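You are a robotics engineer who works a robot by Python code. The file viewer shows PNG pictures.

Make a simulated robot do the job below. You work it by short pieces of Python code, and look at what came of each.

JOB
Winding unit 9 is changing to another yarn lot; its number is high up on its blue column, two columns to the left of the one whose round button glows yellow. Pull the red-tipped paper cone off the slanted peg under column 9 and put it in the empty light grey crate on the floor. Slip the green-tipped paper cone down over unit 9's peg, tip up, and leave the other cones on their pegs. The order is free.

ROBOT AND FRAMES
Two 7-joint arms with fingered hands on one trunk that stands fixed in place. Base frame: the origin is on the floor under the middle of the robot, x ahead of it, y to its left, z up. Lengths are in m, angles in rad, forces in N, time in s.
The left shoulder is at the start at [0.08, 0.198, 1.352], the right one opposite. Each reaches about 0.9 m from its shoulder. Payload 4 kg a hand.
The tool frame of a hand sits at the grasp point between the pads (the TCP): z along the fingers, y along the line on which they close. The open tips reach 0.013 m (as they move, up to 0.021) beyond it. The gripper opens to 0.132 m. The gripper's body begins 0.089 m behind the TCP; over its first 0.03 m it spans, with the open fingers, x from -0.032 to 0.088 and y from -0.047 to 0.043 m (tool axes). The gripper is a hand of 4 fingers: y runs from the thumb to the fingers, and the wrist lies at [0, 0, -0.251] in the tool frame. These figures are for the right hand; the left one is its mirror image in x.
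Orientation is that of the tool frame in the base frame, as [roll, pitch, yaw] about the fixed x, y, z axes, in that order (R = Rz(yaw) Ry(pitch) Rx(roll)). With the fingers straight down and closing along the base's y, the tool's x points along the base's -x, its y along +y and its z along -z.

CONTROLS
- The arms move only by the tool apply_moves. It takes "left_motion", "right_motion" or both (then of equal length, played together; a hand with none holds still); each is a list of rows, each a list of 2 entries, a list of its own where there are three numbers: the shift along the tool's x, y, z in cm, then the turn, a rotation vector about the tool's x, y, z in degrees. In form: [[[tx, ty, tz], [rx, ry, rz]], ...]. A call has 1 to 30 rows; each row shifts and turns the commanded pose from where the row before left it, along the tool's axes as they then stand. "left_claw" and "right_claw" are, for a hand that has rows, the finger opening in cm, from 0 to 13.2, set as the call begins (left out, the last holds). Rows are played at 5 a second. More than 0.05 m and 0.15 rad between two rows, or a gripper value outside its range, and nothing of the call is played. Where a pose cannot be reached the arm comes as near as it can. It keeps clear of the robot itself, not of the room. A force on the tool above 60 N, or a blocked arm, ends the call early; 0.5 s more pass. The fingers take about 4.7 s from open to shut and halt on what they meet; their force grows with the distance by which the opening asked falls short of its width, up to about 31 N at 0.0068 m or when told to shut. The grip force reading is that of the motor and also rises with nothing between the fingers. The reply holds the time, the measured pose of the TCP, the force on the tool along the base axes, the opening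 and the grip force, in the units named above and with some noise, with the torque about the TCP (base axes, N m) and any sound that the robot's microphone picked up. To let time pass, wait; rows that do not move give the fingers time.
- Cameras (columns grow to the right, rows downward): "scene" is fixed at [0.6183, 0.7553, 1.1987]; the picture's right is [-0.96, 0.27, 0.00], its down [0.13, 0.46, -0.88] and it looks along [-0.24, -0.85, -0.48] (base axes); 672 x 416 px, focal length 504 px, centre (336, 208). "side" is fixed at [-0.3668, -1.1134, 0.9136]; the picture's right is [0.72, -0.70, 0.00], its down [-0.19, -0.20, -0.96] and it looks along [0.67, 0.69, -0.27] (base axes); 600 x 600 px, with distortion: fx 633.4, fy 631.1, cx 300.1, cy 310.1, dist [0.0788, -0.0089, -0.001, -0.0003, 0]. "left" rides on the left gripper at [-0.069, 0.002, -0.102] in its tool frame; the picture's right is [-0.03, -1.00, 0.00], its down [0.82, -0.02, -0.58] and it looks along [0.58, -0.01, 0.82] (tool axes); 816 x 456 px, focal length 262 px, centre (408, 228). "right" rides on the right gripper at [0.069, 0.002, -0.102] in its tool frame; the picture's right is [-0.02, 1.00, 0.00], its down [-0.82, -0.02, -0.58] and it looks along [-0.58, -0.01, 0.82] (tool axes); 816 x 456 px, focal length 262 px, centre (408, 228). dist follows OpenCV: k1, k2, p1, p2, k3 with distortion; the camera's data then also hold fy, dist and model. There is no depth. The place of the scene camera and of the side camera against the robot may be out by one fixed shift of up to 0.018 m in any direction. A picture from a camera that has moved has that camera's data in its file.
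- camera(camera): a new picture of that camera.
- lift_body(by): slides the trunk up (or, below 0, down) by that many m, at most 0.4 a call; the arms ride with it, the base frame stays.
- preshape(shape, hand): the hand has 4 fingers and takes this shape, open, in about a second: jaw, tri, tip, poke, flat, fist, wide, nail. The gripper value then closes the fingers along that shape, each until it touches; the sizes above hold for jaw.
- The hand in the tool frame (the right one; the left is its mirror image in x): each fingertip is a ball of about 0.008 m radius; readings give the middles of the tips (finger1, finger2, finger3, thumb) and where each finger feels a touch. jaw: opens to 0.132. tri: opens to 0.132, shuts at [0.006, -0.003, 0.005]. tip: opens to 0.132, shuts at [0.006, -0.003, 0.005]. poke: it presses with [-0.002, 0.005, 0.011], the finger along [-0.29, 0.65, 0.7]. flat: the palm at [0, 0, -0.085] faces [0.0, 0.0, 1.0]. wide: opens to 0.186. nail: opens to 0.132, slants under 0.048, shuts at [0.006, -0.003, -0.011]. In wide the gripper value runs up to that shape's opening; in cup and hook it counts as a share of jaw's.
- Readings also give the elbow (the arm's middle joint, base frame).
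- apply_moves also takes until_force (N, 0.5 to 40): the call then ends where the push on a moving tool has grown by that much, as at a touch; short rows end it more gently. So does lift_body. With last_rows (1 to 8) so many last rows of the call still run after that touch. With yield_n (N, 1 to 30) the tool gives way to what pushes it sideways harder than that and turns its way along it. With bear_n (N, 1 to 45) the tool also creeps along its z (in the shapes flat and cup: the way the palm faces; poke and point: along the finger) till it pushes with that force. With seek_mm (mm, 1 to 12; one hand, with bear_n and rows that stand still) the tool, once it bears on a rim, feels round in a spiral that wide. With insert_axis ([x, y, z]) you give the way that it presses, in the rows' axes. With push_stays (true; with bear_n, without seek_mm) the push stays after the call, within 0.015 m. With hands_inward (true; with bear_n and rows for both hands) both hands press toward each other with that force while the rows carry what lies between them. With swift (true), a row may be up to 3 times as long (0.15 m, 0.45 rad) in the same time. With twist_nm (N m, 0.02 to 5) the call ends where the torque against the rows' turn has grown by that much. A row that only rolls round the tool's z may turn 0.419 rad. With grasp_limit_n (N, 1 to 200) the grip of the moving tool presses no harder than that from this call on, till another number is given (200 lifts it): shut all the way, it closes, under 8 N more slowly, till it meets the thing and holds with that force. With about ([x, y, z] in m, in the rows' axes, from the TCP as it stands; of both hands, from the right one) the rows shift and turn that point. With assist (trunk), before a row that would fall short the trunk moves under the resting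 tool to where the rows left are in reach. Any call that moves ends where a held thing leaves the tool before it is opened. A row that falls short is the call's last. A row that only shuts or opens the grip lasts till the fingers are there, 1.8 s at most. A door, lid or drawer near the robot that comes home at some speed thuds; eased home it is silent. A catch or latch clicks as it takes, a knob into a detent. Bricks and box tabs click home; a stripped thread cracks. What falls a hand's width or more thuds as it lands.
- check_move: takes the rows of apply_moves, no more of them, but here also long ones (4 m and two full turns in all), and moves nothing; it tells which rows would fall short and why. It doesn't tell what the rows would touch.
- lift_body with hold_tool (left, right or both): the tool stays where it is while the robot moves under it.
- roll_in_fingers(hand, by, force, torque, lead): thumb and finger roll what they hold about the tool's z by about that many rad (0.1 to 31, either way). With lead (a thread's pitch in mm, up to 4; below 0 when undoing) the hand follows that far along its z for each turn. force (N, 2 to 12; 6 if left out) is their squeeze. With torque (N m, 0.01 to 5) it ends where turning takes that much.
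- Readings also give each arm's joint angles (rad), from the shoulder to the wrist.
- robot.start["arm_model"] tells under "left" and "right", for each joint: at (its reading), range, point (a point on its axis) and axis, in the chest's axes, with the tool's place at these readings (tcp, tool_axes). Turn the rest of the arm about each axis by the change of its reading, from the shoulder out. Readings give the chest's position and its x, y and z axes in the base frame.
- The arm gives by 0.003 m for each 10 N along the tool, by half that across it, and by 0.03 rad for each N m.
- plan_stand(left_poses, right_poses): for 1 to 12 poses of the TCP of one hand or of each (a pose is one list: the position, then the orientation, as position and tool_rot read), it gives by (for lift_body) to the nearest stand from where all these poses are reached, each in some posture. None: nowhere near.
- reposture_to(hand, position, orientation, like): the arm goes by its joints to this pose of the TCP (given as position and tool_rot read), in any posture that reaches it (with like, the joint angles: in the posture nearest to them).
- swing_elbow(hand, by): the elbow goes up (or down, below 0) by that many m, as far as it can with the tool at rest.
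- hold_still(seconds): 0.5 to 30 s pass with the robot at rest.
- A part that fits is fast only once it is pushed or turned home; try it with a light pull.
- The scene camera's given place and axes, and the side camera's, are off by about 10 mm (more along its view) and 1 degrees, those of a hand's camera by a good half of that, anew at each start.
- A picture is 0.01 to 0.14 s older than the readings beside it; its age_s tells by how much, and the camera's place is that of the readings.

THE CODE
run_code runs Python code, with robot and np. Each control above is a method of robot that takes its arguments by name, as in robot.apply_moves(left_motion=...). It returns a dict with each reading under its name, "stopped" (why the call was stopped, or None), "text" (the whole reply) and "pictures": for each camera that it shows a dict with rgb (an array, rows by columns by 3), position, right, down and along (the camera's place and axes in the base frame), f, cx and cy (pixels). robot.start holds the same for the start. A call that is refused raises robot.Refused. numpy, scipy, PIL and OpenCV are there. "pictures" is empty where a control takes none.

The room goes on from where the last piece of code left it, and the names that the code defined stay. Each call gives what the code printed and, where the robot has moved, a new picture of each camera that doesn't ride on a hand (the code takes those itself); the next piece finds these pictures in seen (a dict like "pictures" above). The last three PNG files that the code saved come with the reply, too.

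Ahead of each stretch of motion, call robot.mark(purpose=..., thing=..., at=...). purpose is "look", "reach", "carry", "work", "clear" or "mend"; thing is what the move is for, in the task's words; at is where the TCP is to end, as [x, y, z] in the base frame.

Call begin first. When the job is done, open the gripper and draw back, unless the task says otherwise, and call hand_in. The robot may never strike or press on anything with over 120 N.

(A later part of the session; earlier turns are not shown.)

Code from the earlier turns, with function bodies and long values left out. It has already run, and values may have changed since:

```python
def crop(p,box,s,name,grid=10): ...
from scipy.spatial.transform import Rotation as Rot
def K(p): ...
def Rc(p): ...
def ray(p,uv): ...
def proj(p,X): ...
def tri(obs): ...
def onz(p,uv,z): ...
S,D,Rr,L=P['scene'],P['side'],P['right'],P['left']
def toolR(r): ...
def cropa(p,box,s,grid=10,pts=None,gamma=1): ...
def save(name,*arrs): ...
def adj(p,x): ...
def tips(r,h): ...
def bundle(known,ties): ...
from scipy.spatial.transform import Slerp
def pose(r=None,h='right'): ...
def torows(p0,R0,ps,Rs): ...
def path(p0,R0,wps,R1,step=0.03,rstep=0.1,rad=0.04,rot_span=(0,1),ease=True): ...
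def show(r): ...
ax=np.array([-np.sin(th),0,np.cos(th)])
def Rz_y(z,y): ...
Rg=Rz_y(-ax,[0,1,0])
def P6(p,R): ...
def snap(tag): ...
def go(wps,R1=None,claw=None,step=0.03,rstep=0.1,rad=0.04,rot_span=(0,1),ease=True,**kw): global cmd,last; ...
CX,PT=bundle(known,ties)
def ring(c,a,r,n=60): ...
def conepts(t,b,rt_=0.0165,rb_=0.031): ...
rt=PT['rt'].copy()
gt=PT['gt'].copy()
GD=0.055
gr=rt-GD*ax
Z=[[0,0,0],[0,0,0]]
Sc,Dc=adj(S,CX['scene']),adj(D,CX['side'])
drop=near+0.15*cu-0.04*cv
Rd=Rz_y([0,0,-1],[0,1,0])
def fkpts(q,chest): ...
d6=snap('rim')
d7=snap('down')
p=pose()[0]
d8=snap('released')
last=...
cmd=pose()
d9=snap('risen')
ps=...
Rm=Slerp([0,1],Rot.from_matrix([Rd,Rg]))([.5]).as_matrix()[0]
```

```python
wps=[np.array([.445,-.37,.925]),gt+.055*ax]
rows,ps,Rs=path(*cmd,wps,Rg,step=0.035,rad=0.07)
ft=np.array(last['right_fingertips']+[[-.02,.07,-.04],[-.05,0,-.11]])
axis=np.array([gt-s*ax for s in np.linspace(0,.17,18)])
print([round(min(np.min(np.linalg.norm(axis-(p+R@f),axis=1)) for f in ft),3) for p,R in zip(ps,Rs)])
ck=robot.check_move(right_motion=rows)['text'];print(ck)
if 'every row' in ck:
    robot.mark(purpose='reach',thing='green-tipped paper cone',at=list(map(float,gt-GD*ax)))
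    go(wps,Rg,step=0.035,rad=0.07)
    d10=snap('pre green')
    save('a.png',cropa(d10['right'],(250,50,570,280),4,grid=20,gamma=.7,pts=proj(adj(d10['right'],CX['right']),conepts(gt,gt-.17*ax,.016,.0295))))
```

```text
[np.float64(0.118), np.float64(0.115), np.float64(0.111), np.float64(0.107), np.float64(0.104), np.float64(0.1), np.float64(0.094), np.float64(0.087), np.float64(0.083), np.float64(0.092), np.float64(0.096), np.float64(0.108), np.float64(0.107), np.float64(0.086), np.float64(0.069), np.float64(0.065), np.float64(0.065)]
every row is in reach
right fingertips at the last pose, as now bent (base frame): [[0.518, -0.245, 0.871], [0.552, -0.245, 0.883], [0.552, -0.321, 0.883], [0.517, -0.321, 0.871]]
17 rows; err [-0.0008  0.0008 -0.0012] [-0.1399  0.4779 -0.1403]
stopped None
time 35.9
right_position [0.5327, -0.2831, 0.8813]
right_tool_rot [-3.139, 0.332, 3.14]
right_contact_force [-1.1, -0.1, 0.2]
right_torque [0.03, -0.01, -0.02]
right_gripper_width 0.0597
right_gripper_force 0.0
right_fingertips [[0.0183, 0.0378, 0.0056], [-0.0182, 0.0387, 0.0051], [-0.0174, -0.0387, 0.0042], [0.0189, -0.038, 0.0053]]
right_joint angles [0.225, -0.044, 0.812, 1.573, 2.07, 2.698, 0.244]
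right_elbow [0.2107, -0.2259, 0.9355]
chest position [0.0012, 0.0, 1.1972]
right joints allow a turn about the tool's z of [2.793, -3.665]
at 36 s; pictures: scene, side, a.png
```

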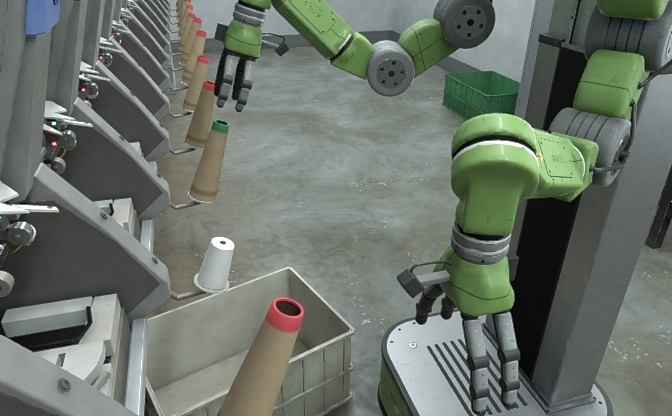

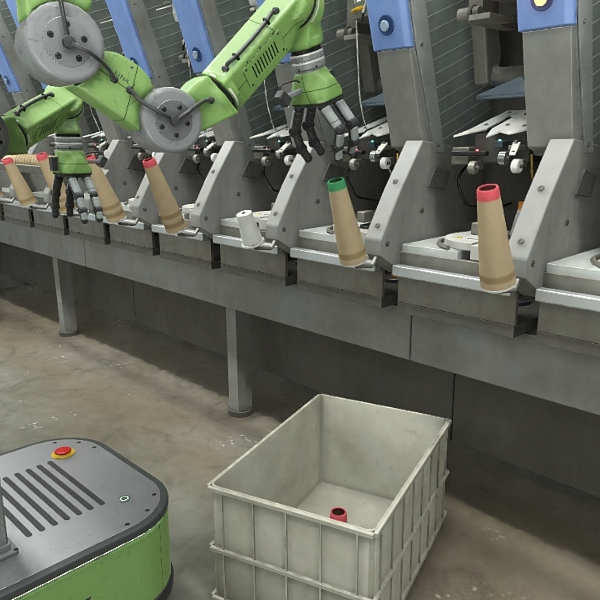

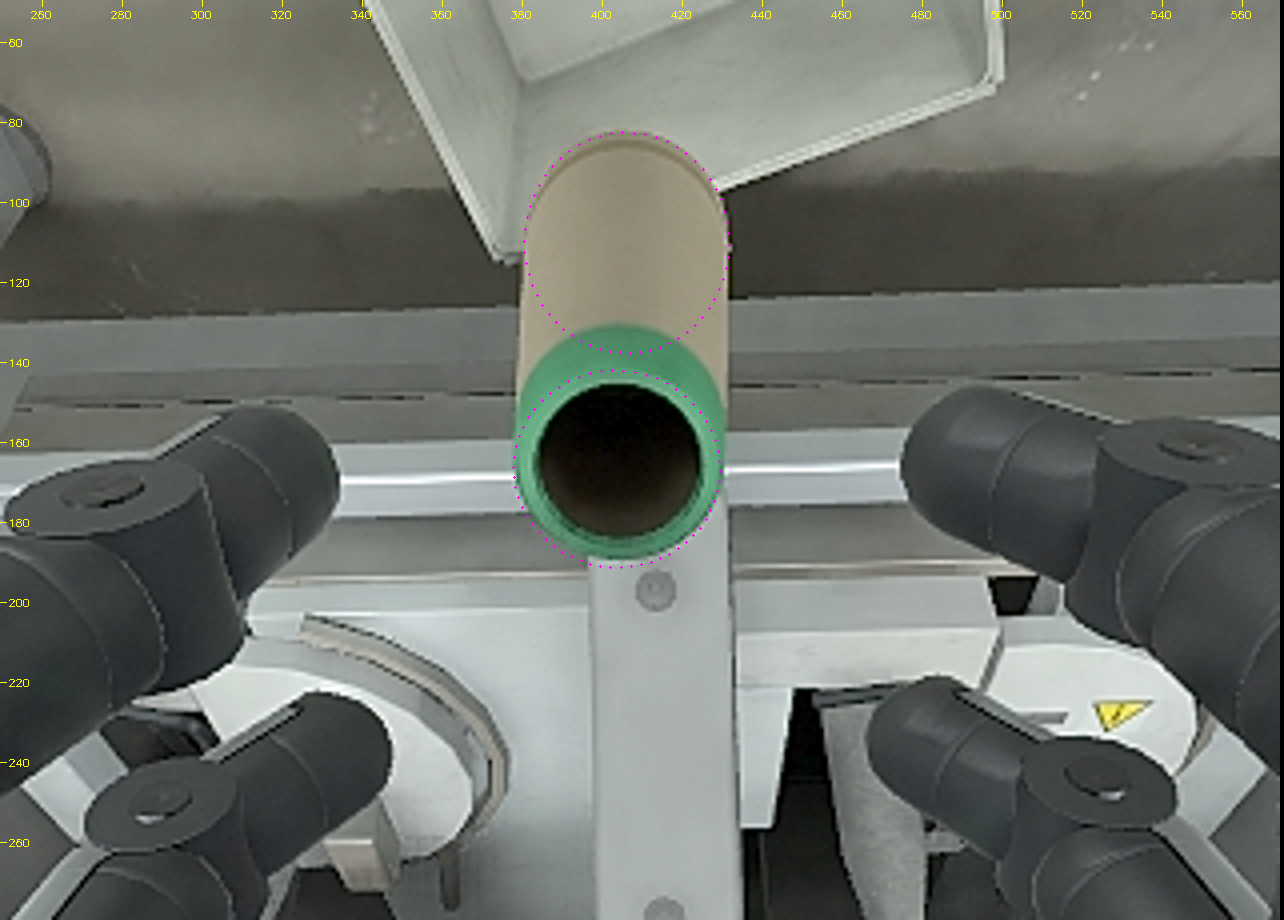

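```python
gg=gt-GD*ax
robot.mark(purpose='reach',thing='green-tipped paper cone',at=list(map(float,gg)))
go([gg],Rg,step=0.02)
d11=snap('around green')
if not last['stopped'] and np.linalg.norm(pose()[0]-gg)<0.004 and np.linalg.norm(last['right_contact_force'])<3:
    last=robot.apply_moves(right_motion=[Z],right_claw=0,grasp_limit_n=10); show(last)
d12=snap('grip green')
save('a.png',cropa(d11['right'],(250,50,570,380),2,grid=50,gamma=.7,pts=proj(adj(d11['right'],CX['right']),conepts(gt,gt-.17*ax,.016,.0295))),cropa(d12['right'],(250,50,570,380),2,grid=50,gamma=.7,pts=proj(adj(d12['right'],CX['right']),conepts(gt,gt-.17*ax,.016,.0295))))
```

```text
8 rows; err [-0.0004  0.0008 -0.0005] [-0.3023  0.1912 -0.0725]
stopped None
time 37.9
right_position [0.5698, -0.2831, 0.7783]
right_tool_rot [-3.136, 0.337, -3.141]
right_contact_force [0.7, 0.1, -0.3]
right_torque [0.0, 0.02, 0.0]
right_gripper_width 0.0597
right_gripper_force 0.0
right_fingertips [[0.0183, 0.0378, 0.0056], [-0.0182, 0.0387, 0.0051], [-0.0174, -0.0387, 0.0042], [0.0189, -0.038, 0.0053]]
right_joint angles [0.208, 0.108, 0.389, 1.581, 2.447, 2.169, 0.628]
right_elbow [0.2072, -0.2251, 0.9011]
chest position [0.0013, 0.0, 1.1972]
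right joints allow a turn about the tool's z of [2.269, -3.665]
stopped None
time 40.0
right_position [0.57, -0.2831, 0.7785]
right_tool_rot [-3.136, 0.337, -3.141]
right_contact_force [-0.1, 0.2, 0.4]
right_torque [0.0, 0.01, 0.01]
right_gripper_width 0.0224
right_gripper_force 10.0
right_fingertips [[0.0176, 0.0189, 0.0052], [-0.0178, 0.0199, 0.0051], [-0.0179, -0.0184, 0.0049], [0.0193, -0.017, 0.005]]
right_joint angles [0.208, 0.106, 0.389, 1.581, 2.447, 2.169, 0.627]
right_elbow [0.2072, -0.2251, 0.9011]
chest position [0.0014, -0.0001, 1.1972]
left_mean force [-0.05, -0.06, -0.09]
right_mean force [0.0, -0.12, 0.04]
right_touch [[0.0134, 0.0153, 0.0047], [-0.0148, 0.0159, 0.0053], [-0.0146, -0.015, 0.0057], [0.0156, -0.0131, 0.0053]]
right joints allow a turn about the tool's z of [2.269, -3.665]
at 40 s; pictures: scene, side, a.png
```

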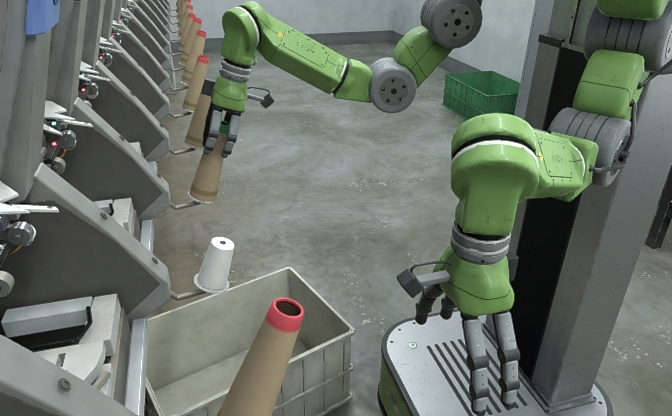

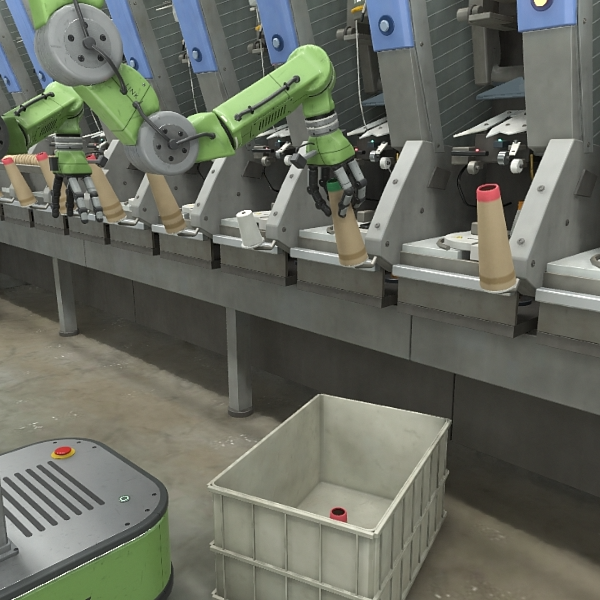

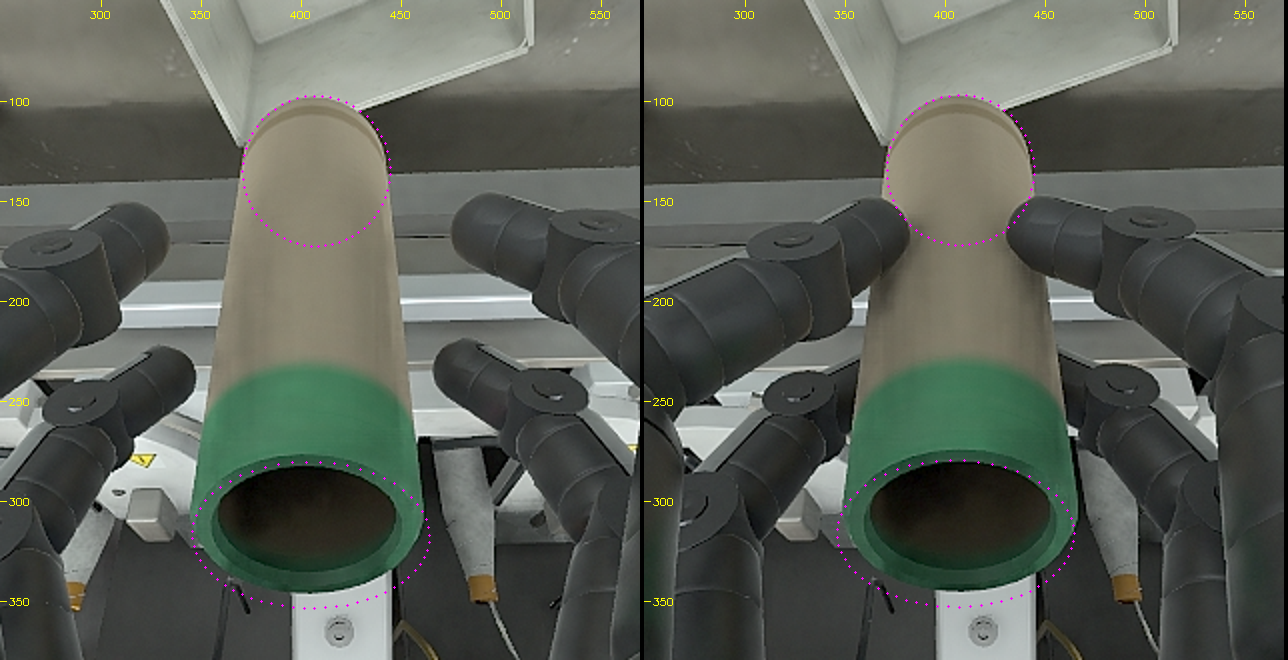

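```python
wps=[gg+.135*ax,gr+.135*ax,gr+.092*ax]
rows,ps,Rs=path(*cmd,wps,Rg,step=0.019,rad=0.035)
ck=robot.check_move(right_motion=rows)['text'];print(len(rows),ck)
if 'every row' in ck:
    robot.mark(purpose='carry',thing="green-tipped paper cone to unit 9's peg",at=list(map(float,gr+.092*ax)))
    go(wps,Rg,step=0.019,rad=0.035)
    d13=snap('over peg 9')
    X=np.r_[conepts(rt+.092*ax,rt+(.092-.17)*ax,.016,.0295),[rt-s*ax for s in np.linspace(0,.17,18)]]
    save('a.png',cropa(d13['right'],(250,50,570,380),3,grid=50,gamma=.7,pts=proj(adj(d13['right'],CX['right']),X)))
    save('b.png',cropa(d13['scene'],(160,100,300,310),5,pts=proj(Sc,X)),cropa(d13['side'],(190,110,290,260),7,pts=proj(Dc,X)))
```

```text
28 every row is in reach
right fingertips at the last pose, as now bent (base frame): [[0.525, 0.055, 0.853], [0.559, 0.056, 0.865], [0.559, 0.017, 0.865], [0.524, 0.019, 0.853]]
28 rows; err [-0.0012  0.0017 -0.0017] [-0.4104  0.1912 -0.1106]
stopped None
time 46.6
right_position [0.5393, 0.0371, 0.8637]
right_tool_rot [-3.134, 0.337, -3.141]
right_contact_force [-0.3, -1.1, 0.0]
right_torque [0.0, 0.01, 0.02]
right_gripper_width 0.0224
right_gripper_force 10.9
right_fingertips [[0.0184, 0.0189, 0.0045], [-0.0178, 0.0199, 0.0051], [-0.0179, -0.0184, 0.0049], [0.0193, -0.017, 0.005]]
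right_joint angles [-0.559, 0.271, 0.452, 1.531, 1.909, 2.566, 0.993]
right_elbow [0.2327, -0.1023, 0.939]
chest position [0.0014, 0.0019, 1.2011]
right_touch [[0.0154, 0.0149, 0.0049], [-0.0147, 0.0156, 0.0047], [-0.015, -0.0148, 0.0057], [0.0148, -0.0145, 0.0052]]
right joints allow a turn about the tool's z of [2.094, -4.363]
at 47 s; pictures: scene, side, a.png, b.png
```

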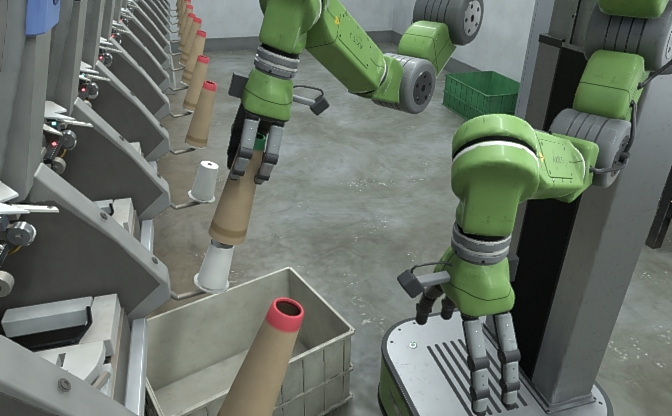

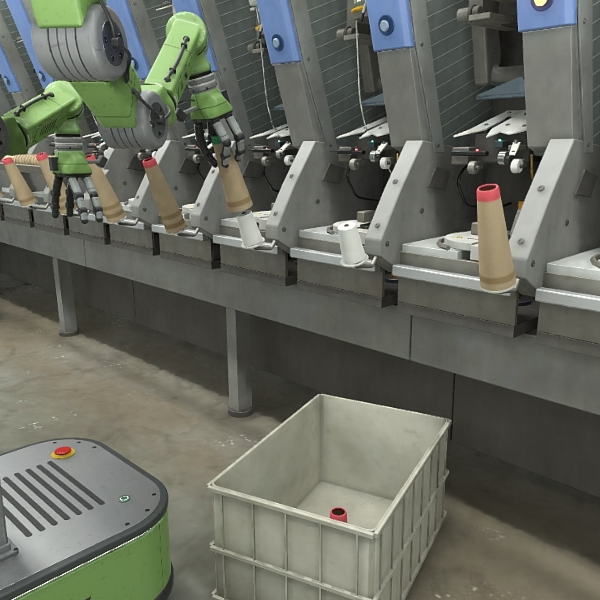

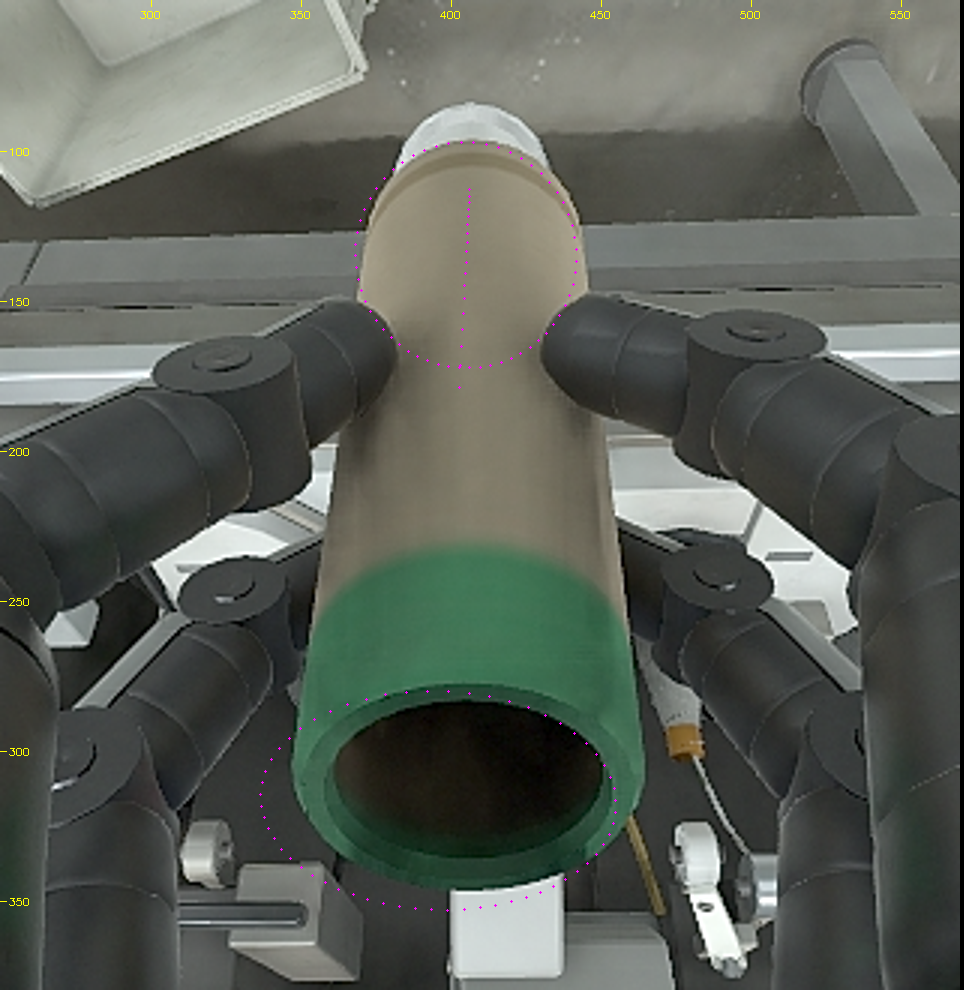

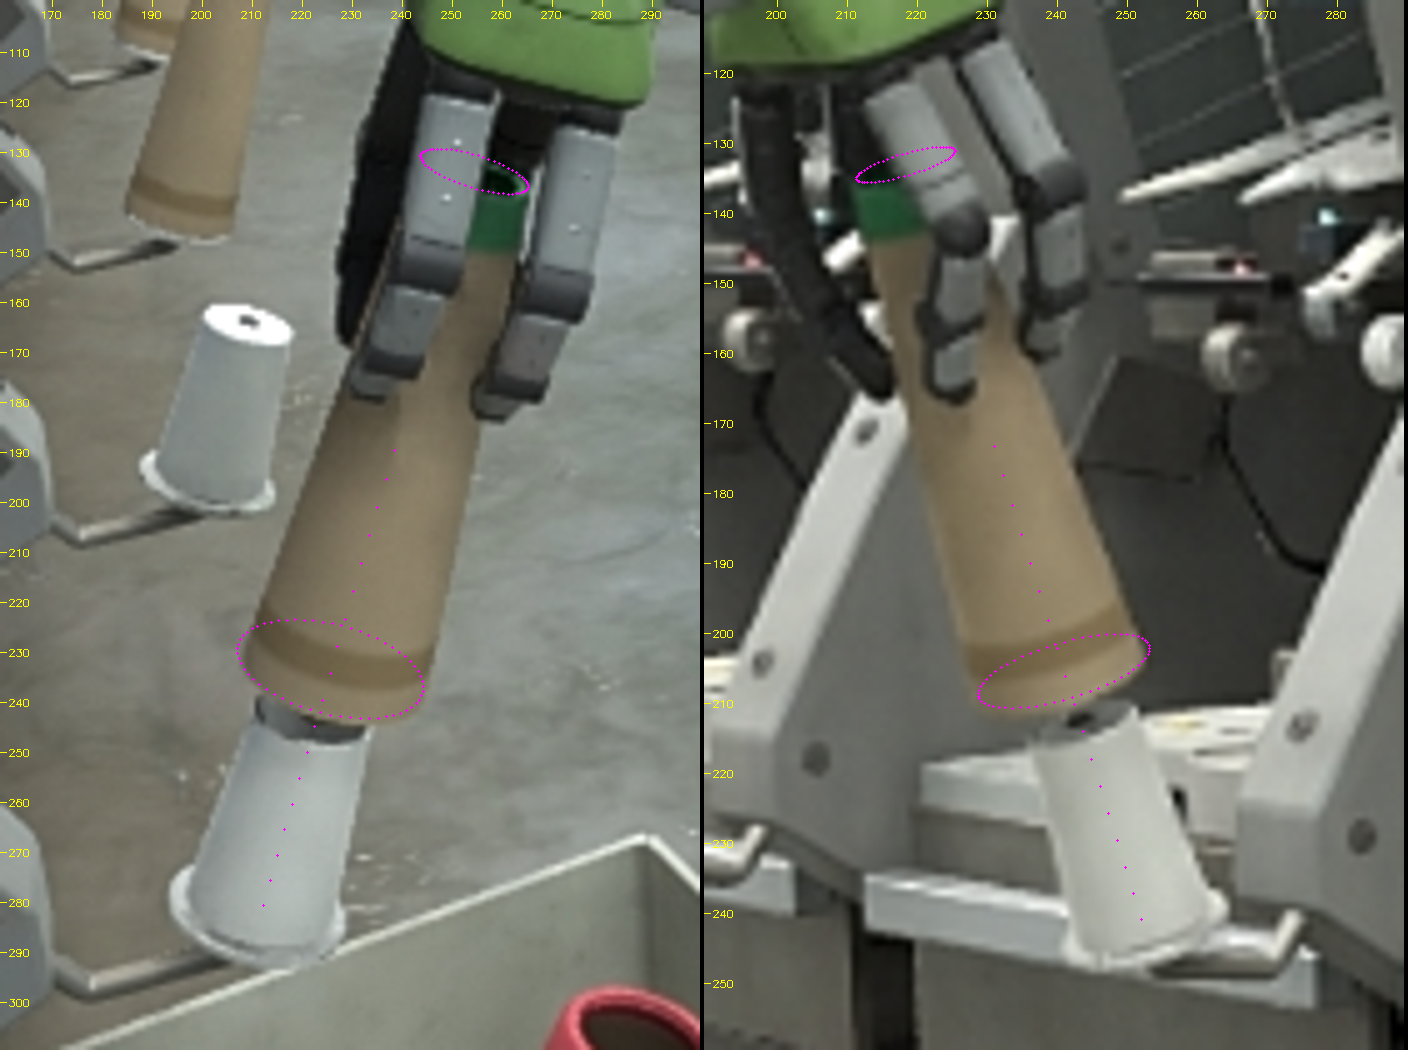

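```python
robot.mark(purpose='work',thing="green-tipped paper cone (slip it down over unit 9's peg)",at=list(map(float,gr)))
go([gr-0.005*ax+np.array([0.0005,-0.0005,0])],Rg,step=0.005,ease=False,until_force=4)
print('along axis vs seat',(pose()[0]-gr)@ax)
d14=snap('seated')
X=conepts(rt,rt-.17*ax,.016,.0295)
save('a.png',cropa(d14['right'],(250,50,570,380),3,grid=50,gamma=.7,pts=proj(adj(d14['right'],CX['right']),X)))
save('b.png',cropa(S,(180,170,270,305),5),cropa(d14['scene'],(180,170,270,305),5),cropa(d14['side'],(200,160,290,260),7))
```

```text
20 rows; err [-0.0028  0.0008  0.0042] [-0.4104  0.1912 -0.1106]
stopped stopped in row 20 (right hand): the force on the tool changed by as much as was asked; the commanded pose now lies on the row's line, as far along as the tool got
time 51.2
right_position [0.5706, 0.0357, 0.7781]
right_tool_rot [-3.134, 0.337, -3.141]
right_contact_force [0.3, -0.1, 0.6]
right_torque [-0.01, -0.01, -0.01]
right_gripper_width 0.023
right_gripper_force 9.6
right_fingertips [[0.018, 0.0176, 0.0039], [-0.0178, 0.0199, 0.0051], [-0.0179, -0.0184, 0.0049], [0.0193, -0.017, 0.005]]
right_joint angles [-0.524, 0.351, 0.197, 1.461, 2.239, 2.121, 1.316]
right_elbow [0.2346, -0.1079, 0.9162]
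chest position [0.0016, 0.0019, 1.2011]
right_touch [[0.0147, 0.015, 0.0045], [-0.0156, 0.0166, 0.0053], [-0.0147, -0.0149, 0.0054], [0.0147, -0.0146, 0.0046]]
right joints allow a turn about the tool's z of [1.571, -4.363]
stopped in row 20 (right hand) the force on the tool changed by as much as was asked; the commanded pose now lies on the row's line, as far along as the tool got
along axis vs seat -0.0003048779312356393
at 51 s; pictures: scene, side, a.png, b.png
```

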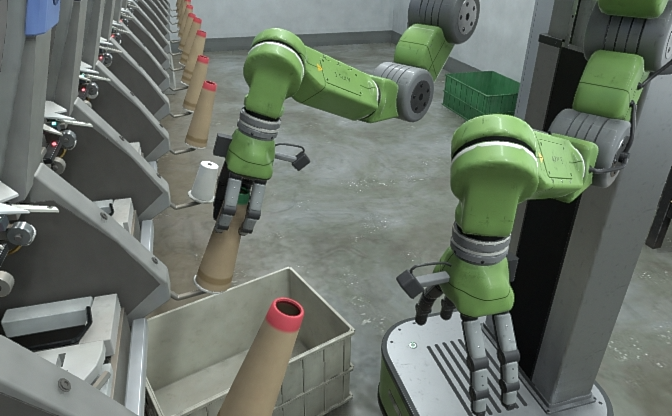

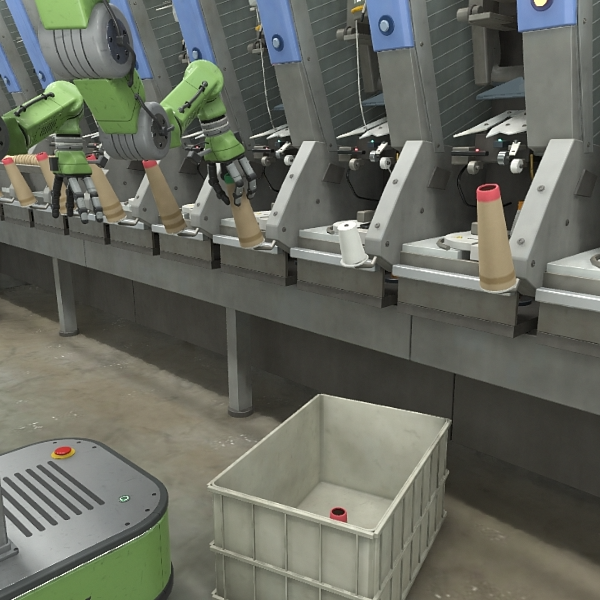

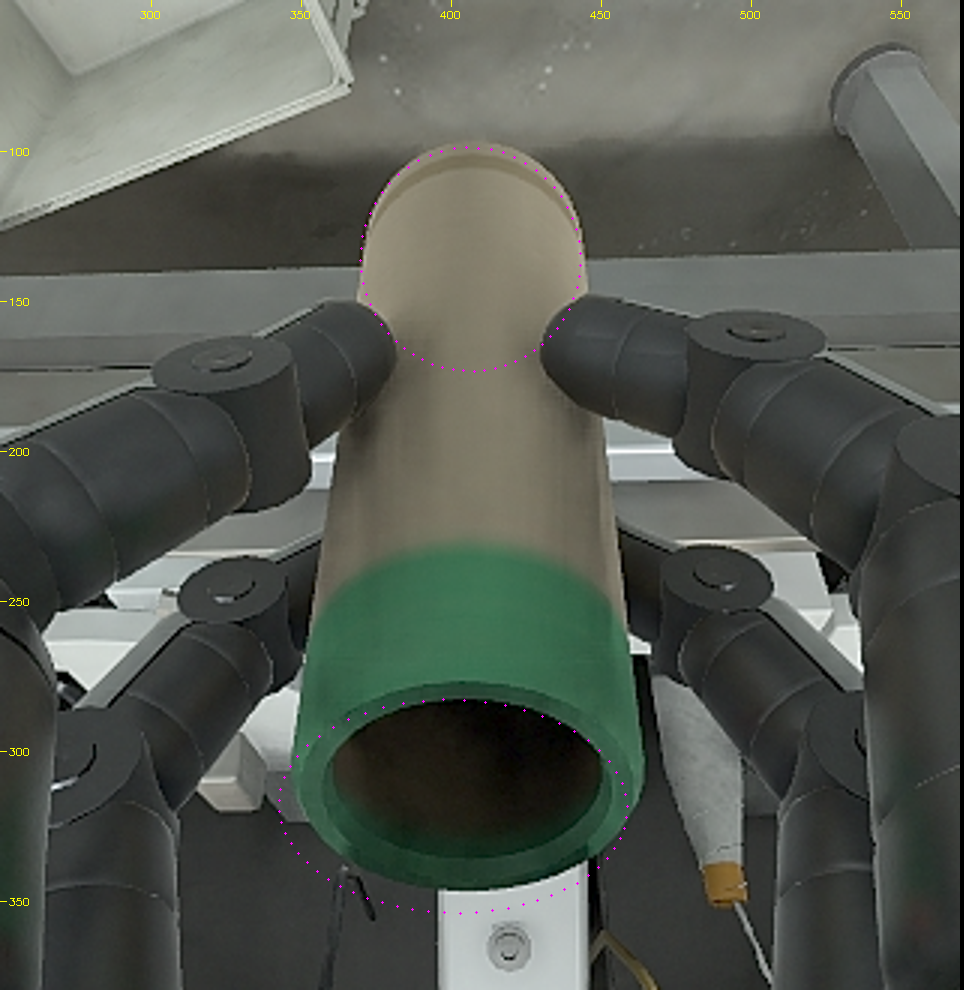

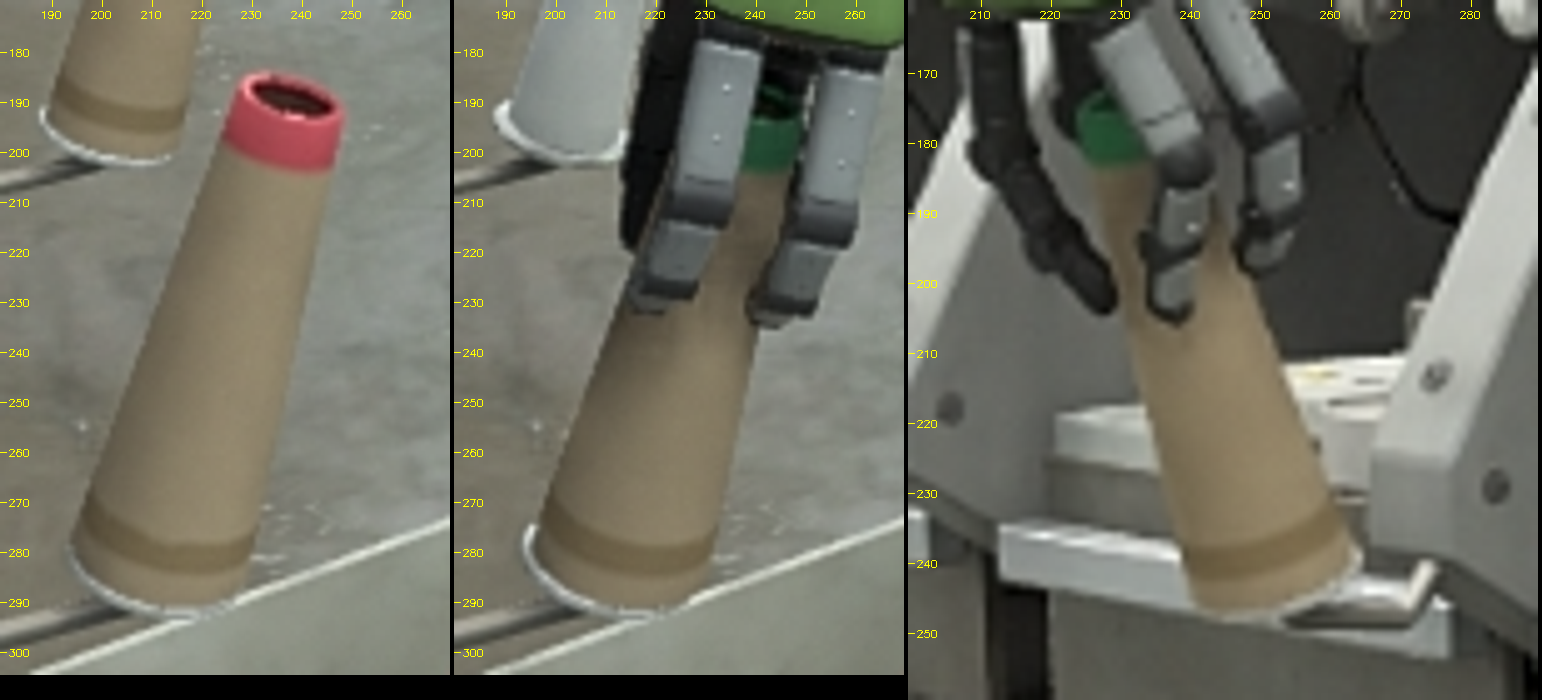

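```python
end=np.array([0.44,-0.03,0.90])
wps=[gr+0.125*ax,end]
rows,ps,Rs=path(*cmd,wps,Rg,step=0.025,rad=0.035)
ck=robot.check_move(right_motion=rows)['text'];print(ck)
robot.mark(purpose='clear',thing="green-tipped paper cone on unit 9's peg",at=list(map(float,end)))
last=robot.apply_moves(right_motion=[Z],right_claw=7.0); show(last)
if last['right_gripper_width']>0.055 and 'every row' in ck:
    go(wps,Rg,step=0.025,rad=0.035)
d15=snap('end')
save('a.png',cropa(S,(130,0,370,416),3,grid=50),cropa(d15['scene'],(130,0,370,416),3,grid=50))
save('b.png',cropa(D,(0,0,600,600),1,grid=100),cropa(d15['side'],(0,0,600,600),1,grid=100))
save('c.png',cropa(d15['right'],(0,0,816,456),2,grid=50,gamma=.8))
```

```text
every row is in reach
right fingertips at the last pose, as now bent (base frame): [[0.424, -0.013, 0.889], [0.458, -0.011, 0.9], [0.459, -0.05, 0.9], [0.424, -0.048, 0.888]]
stopped None
time 52.8
right_position [0.5704, 0.0358, 0.7781]
right_tool_rot [-3.137, 0.337, -3.14]
right_contact_force [0.1, -0.4, -0.1]
right_torque [-0.02, 0.0, 0.02]
right_gripper_width 0.0692
right_gripper_force 0.0
right_fingertips [[0.0179, 0.0435, 0.0057], [-0.0184, 0.0427, 0.0056], [-0.0187, -0.0424, 0.0048], [0.0191, -0.0432, 0.0053]]
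right_joint angles [-0.524, 0.353, 0.197, 1.459, 2.239, 2.121, 1.316]
right_elbow [0.2346, -0.1079, 0.9162]
chest position [0.0015, 0.0019, 1.2011]
left_mean force [-0.19, -0.13, 0.2]
right_mean force [0.14, -0.06, 0.49]
right joints allow a turn about the tool's z of [1.571, -4.363]
12 rows; err [-0.0015 -0.0007 -0.0003] [-0.086  -0.0378 -0.0538]
stopped None
time 55.8
right_position [0.4385, -0.0307, 0.8997]
right_tool_rot [-3.14, 0.341, -3.142]
right_contact_force [0.4, 0.0, -1.1]
right_torque [0.02, 0.01, 0.02]
right_gripper_width 0.0693
right_gripper_force 0.1
right_fingertips [[0.0179, 0.0435, 0.0057], [-0.0184, 0.0427, 0.0056], [-0.0187, -0.0424, 0.0048], [0.0191, -0.0432, 0.0053]]
right_joint angles [-0.545, -0.353, 1.093, 1.63, 1.628, 2.88, 0.679]
right_elbow [0.1464, -0.1542, 0.9452]
chest position [0.0008, 0.0012, 1.2014]
right joints allow a turn about the tool's z of [2.269, -4.189]
at 56 s; pictures: scene, side, a.png, b.png, c.png
```

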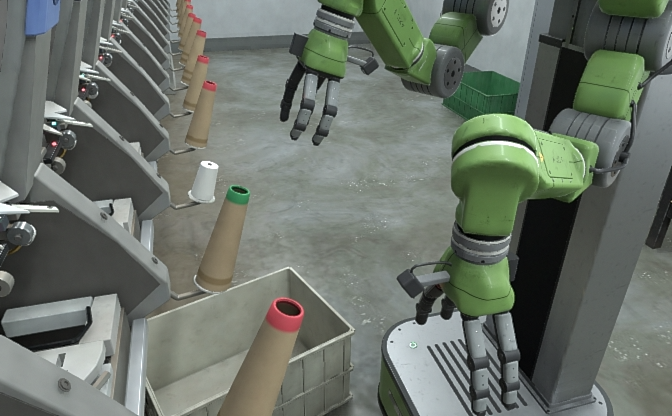

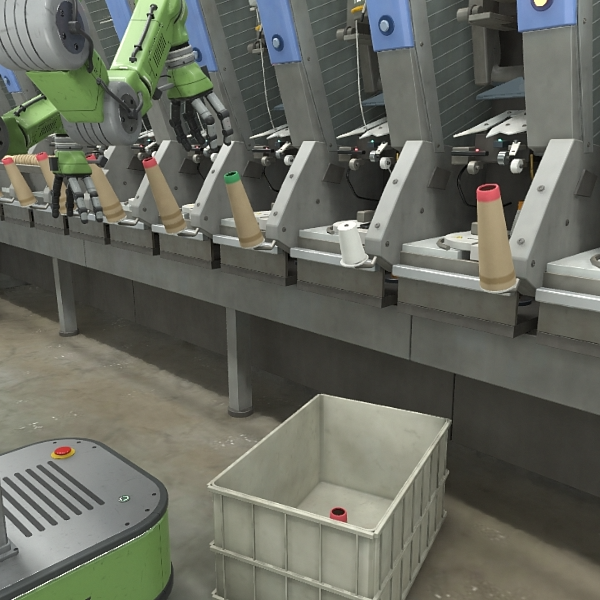

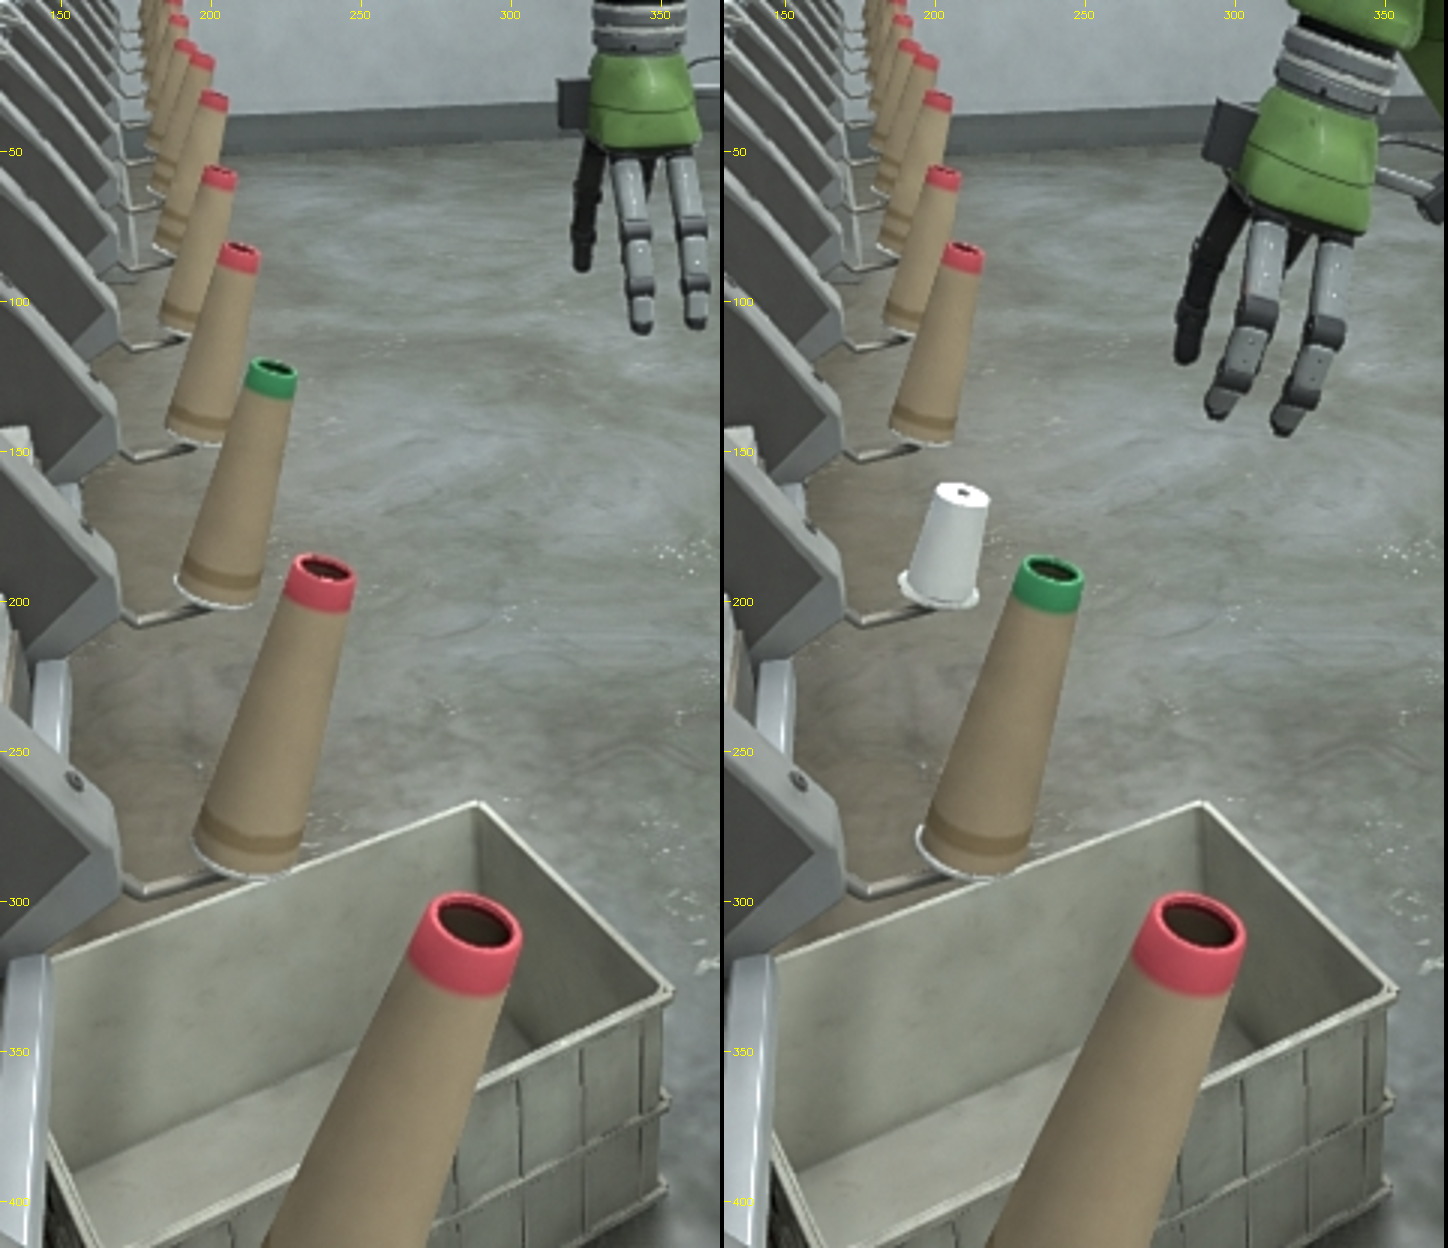

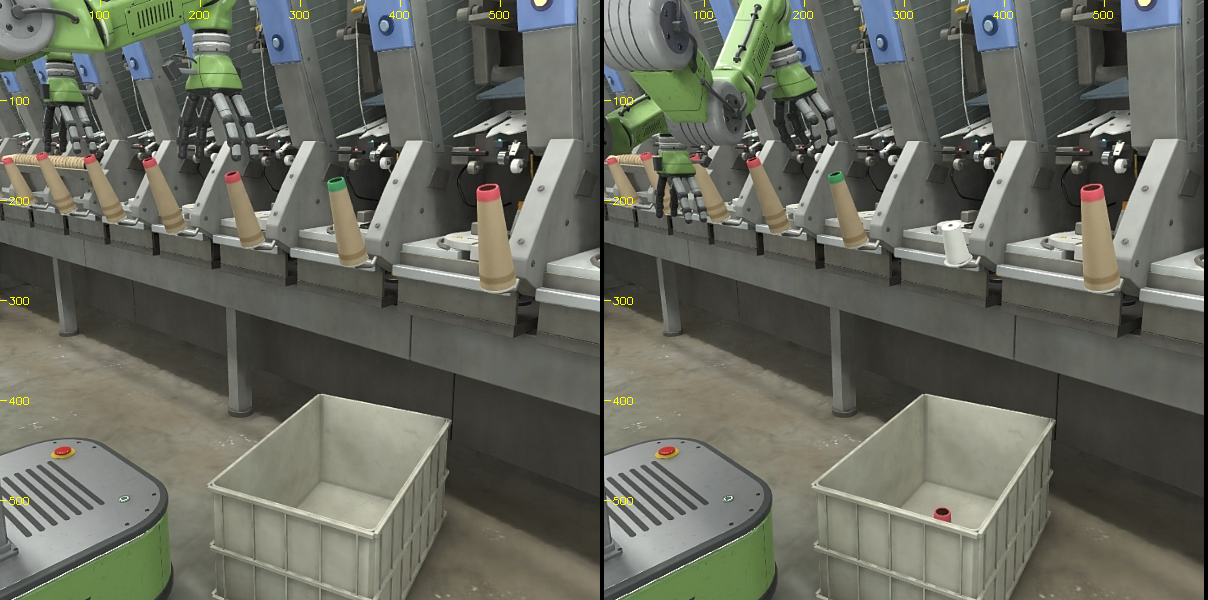

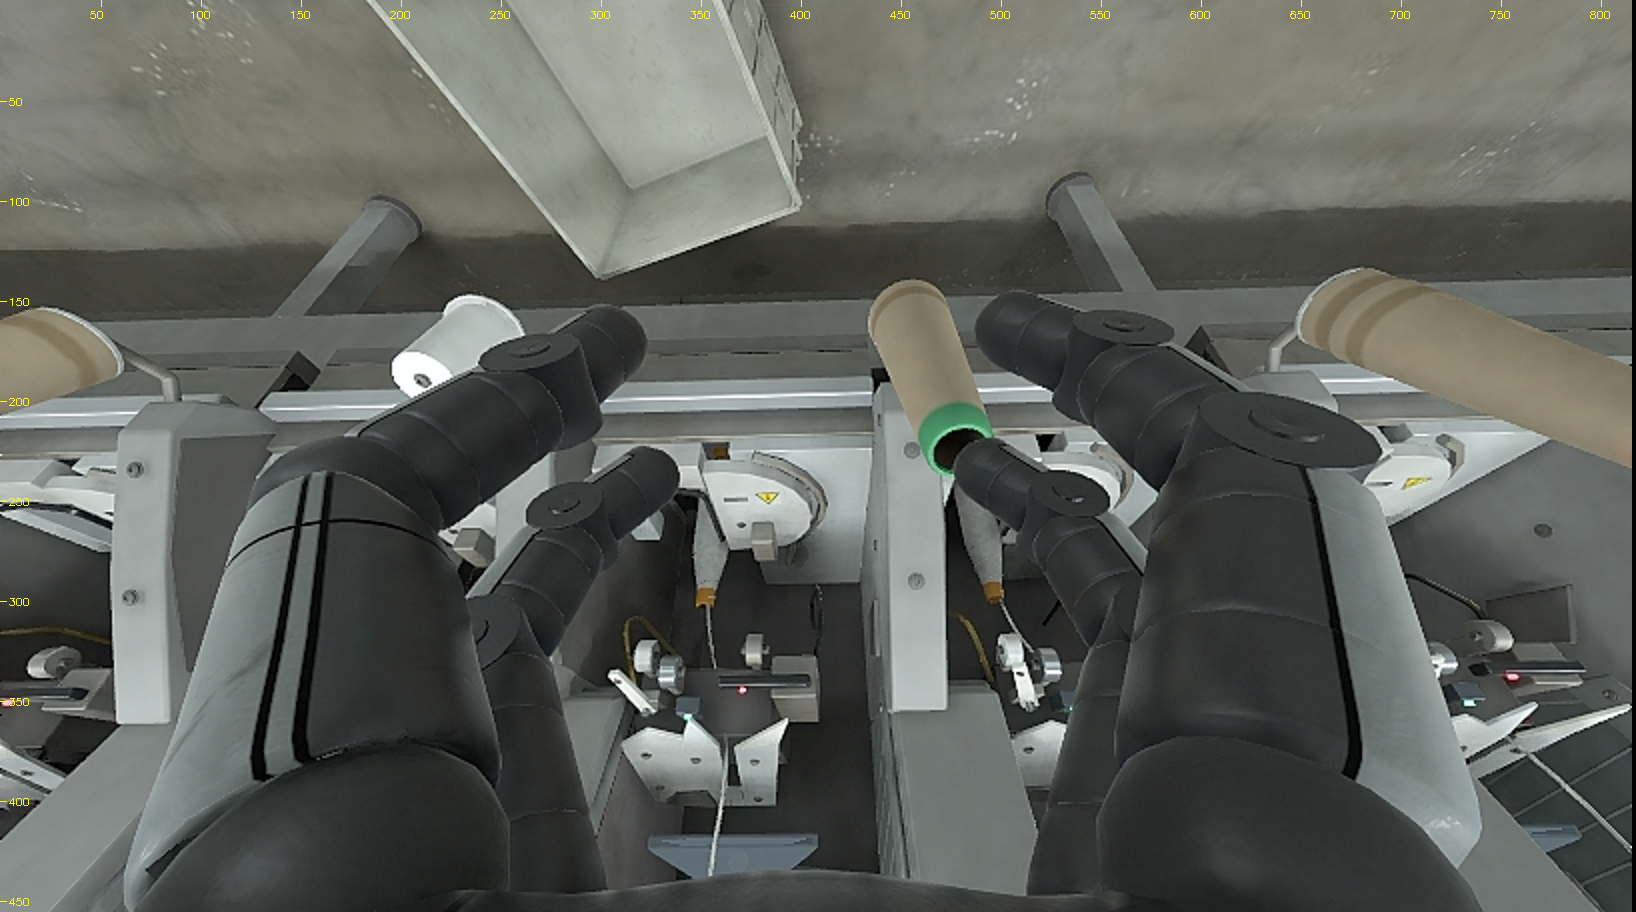

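Request:
hand_in()

```text
Handed in.
```

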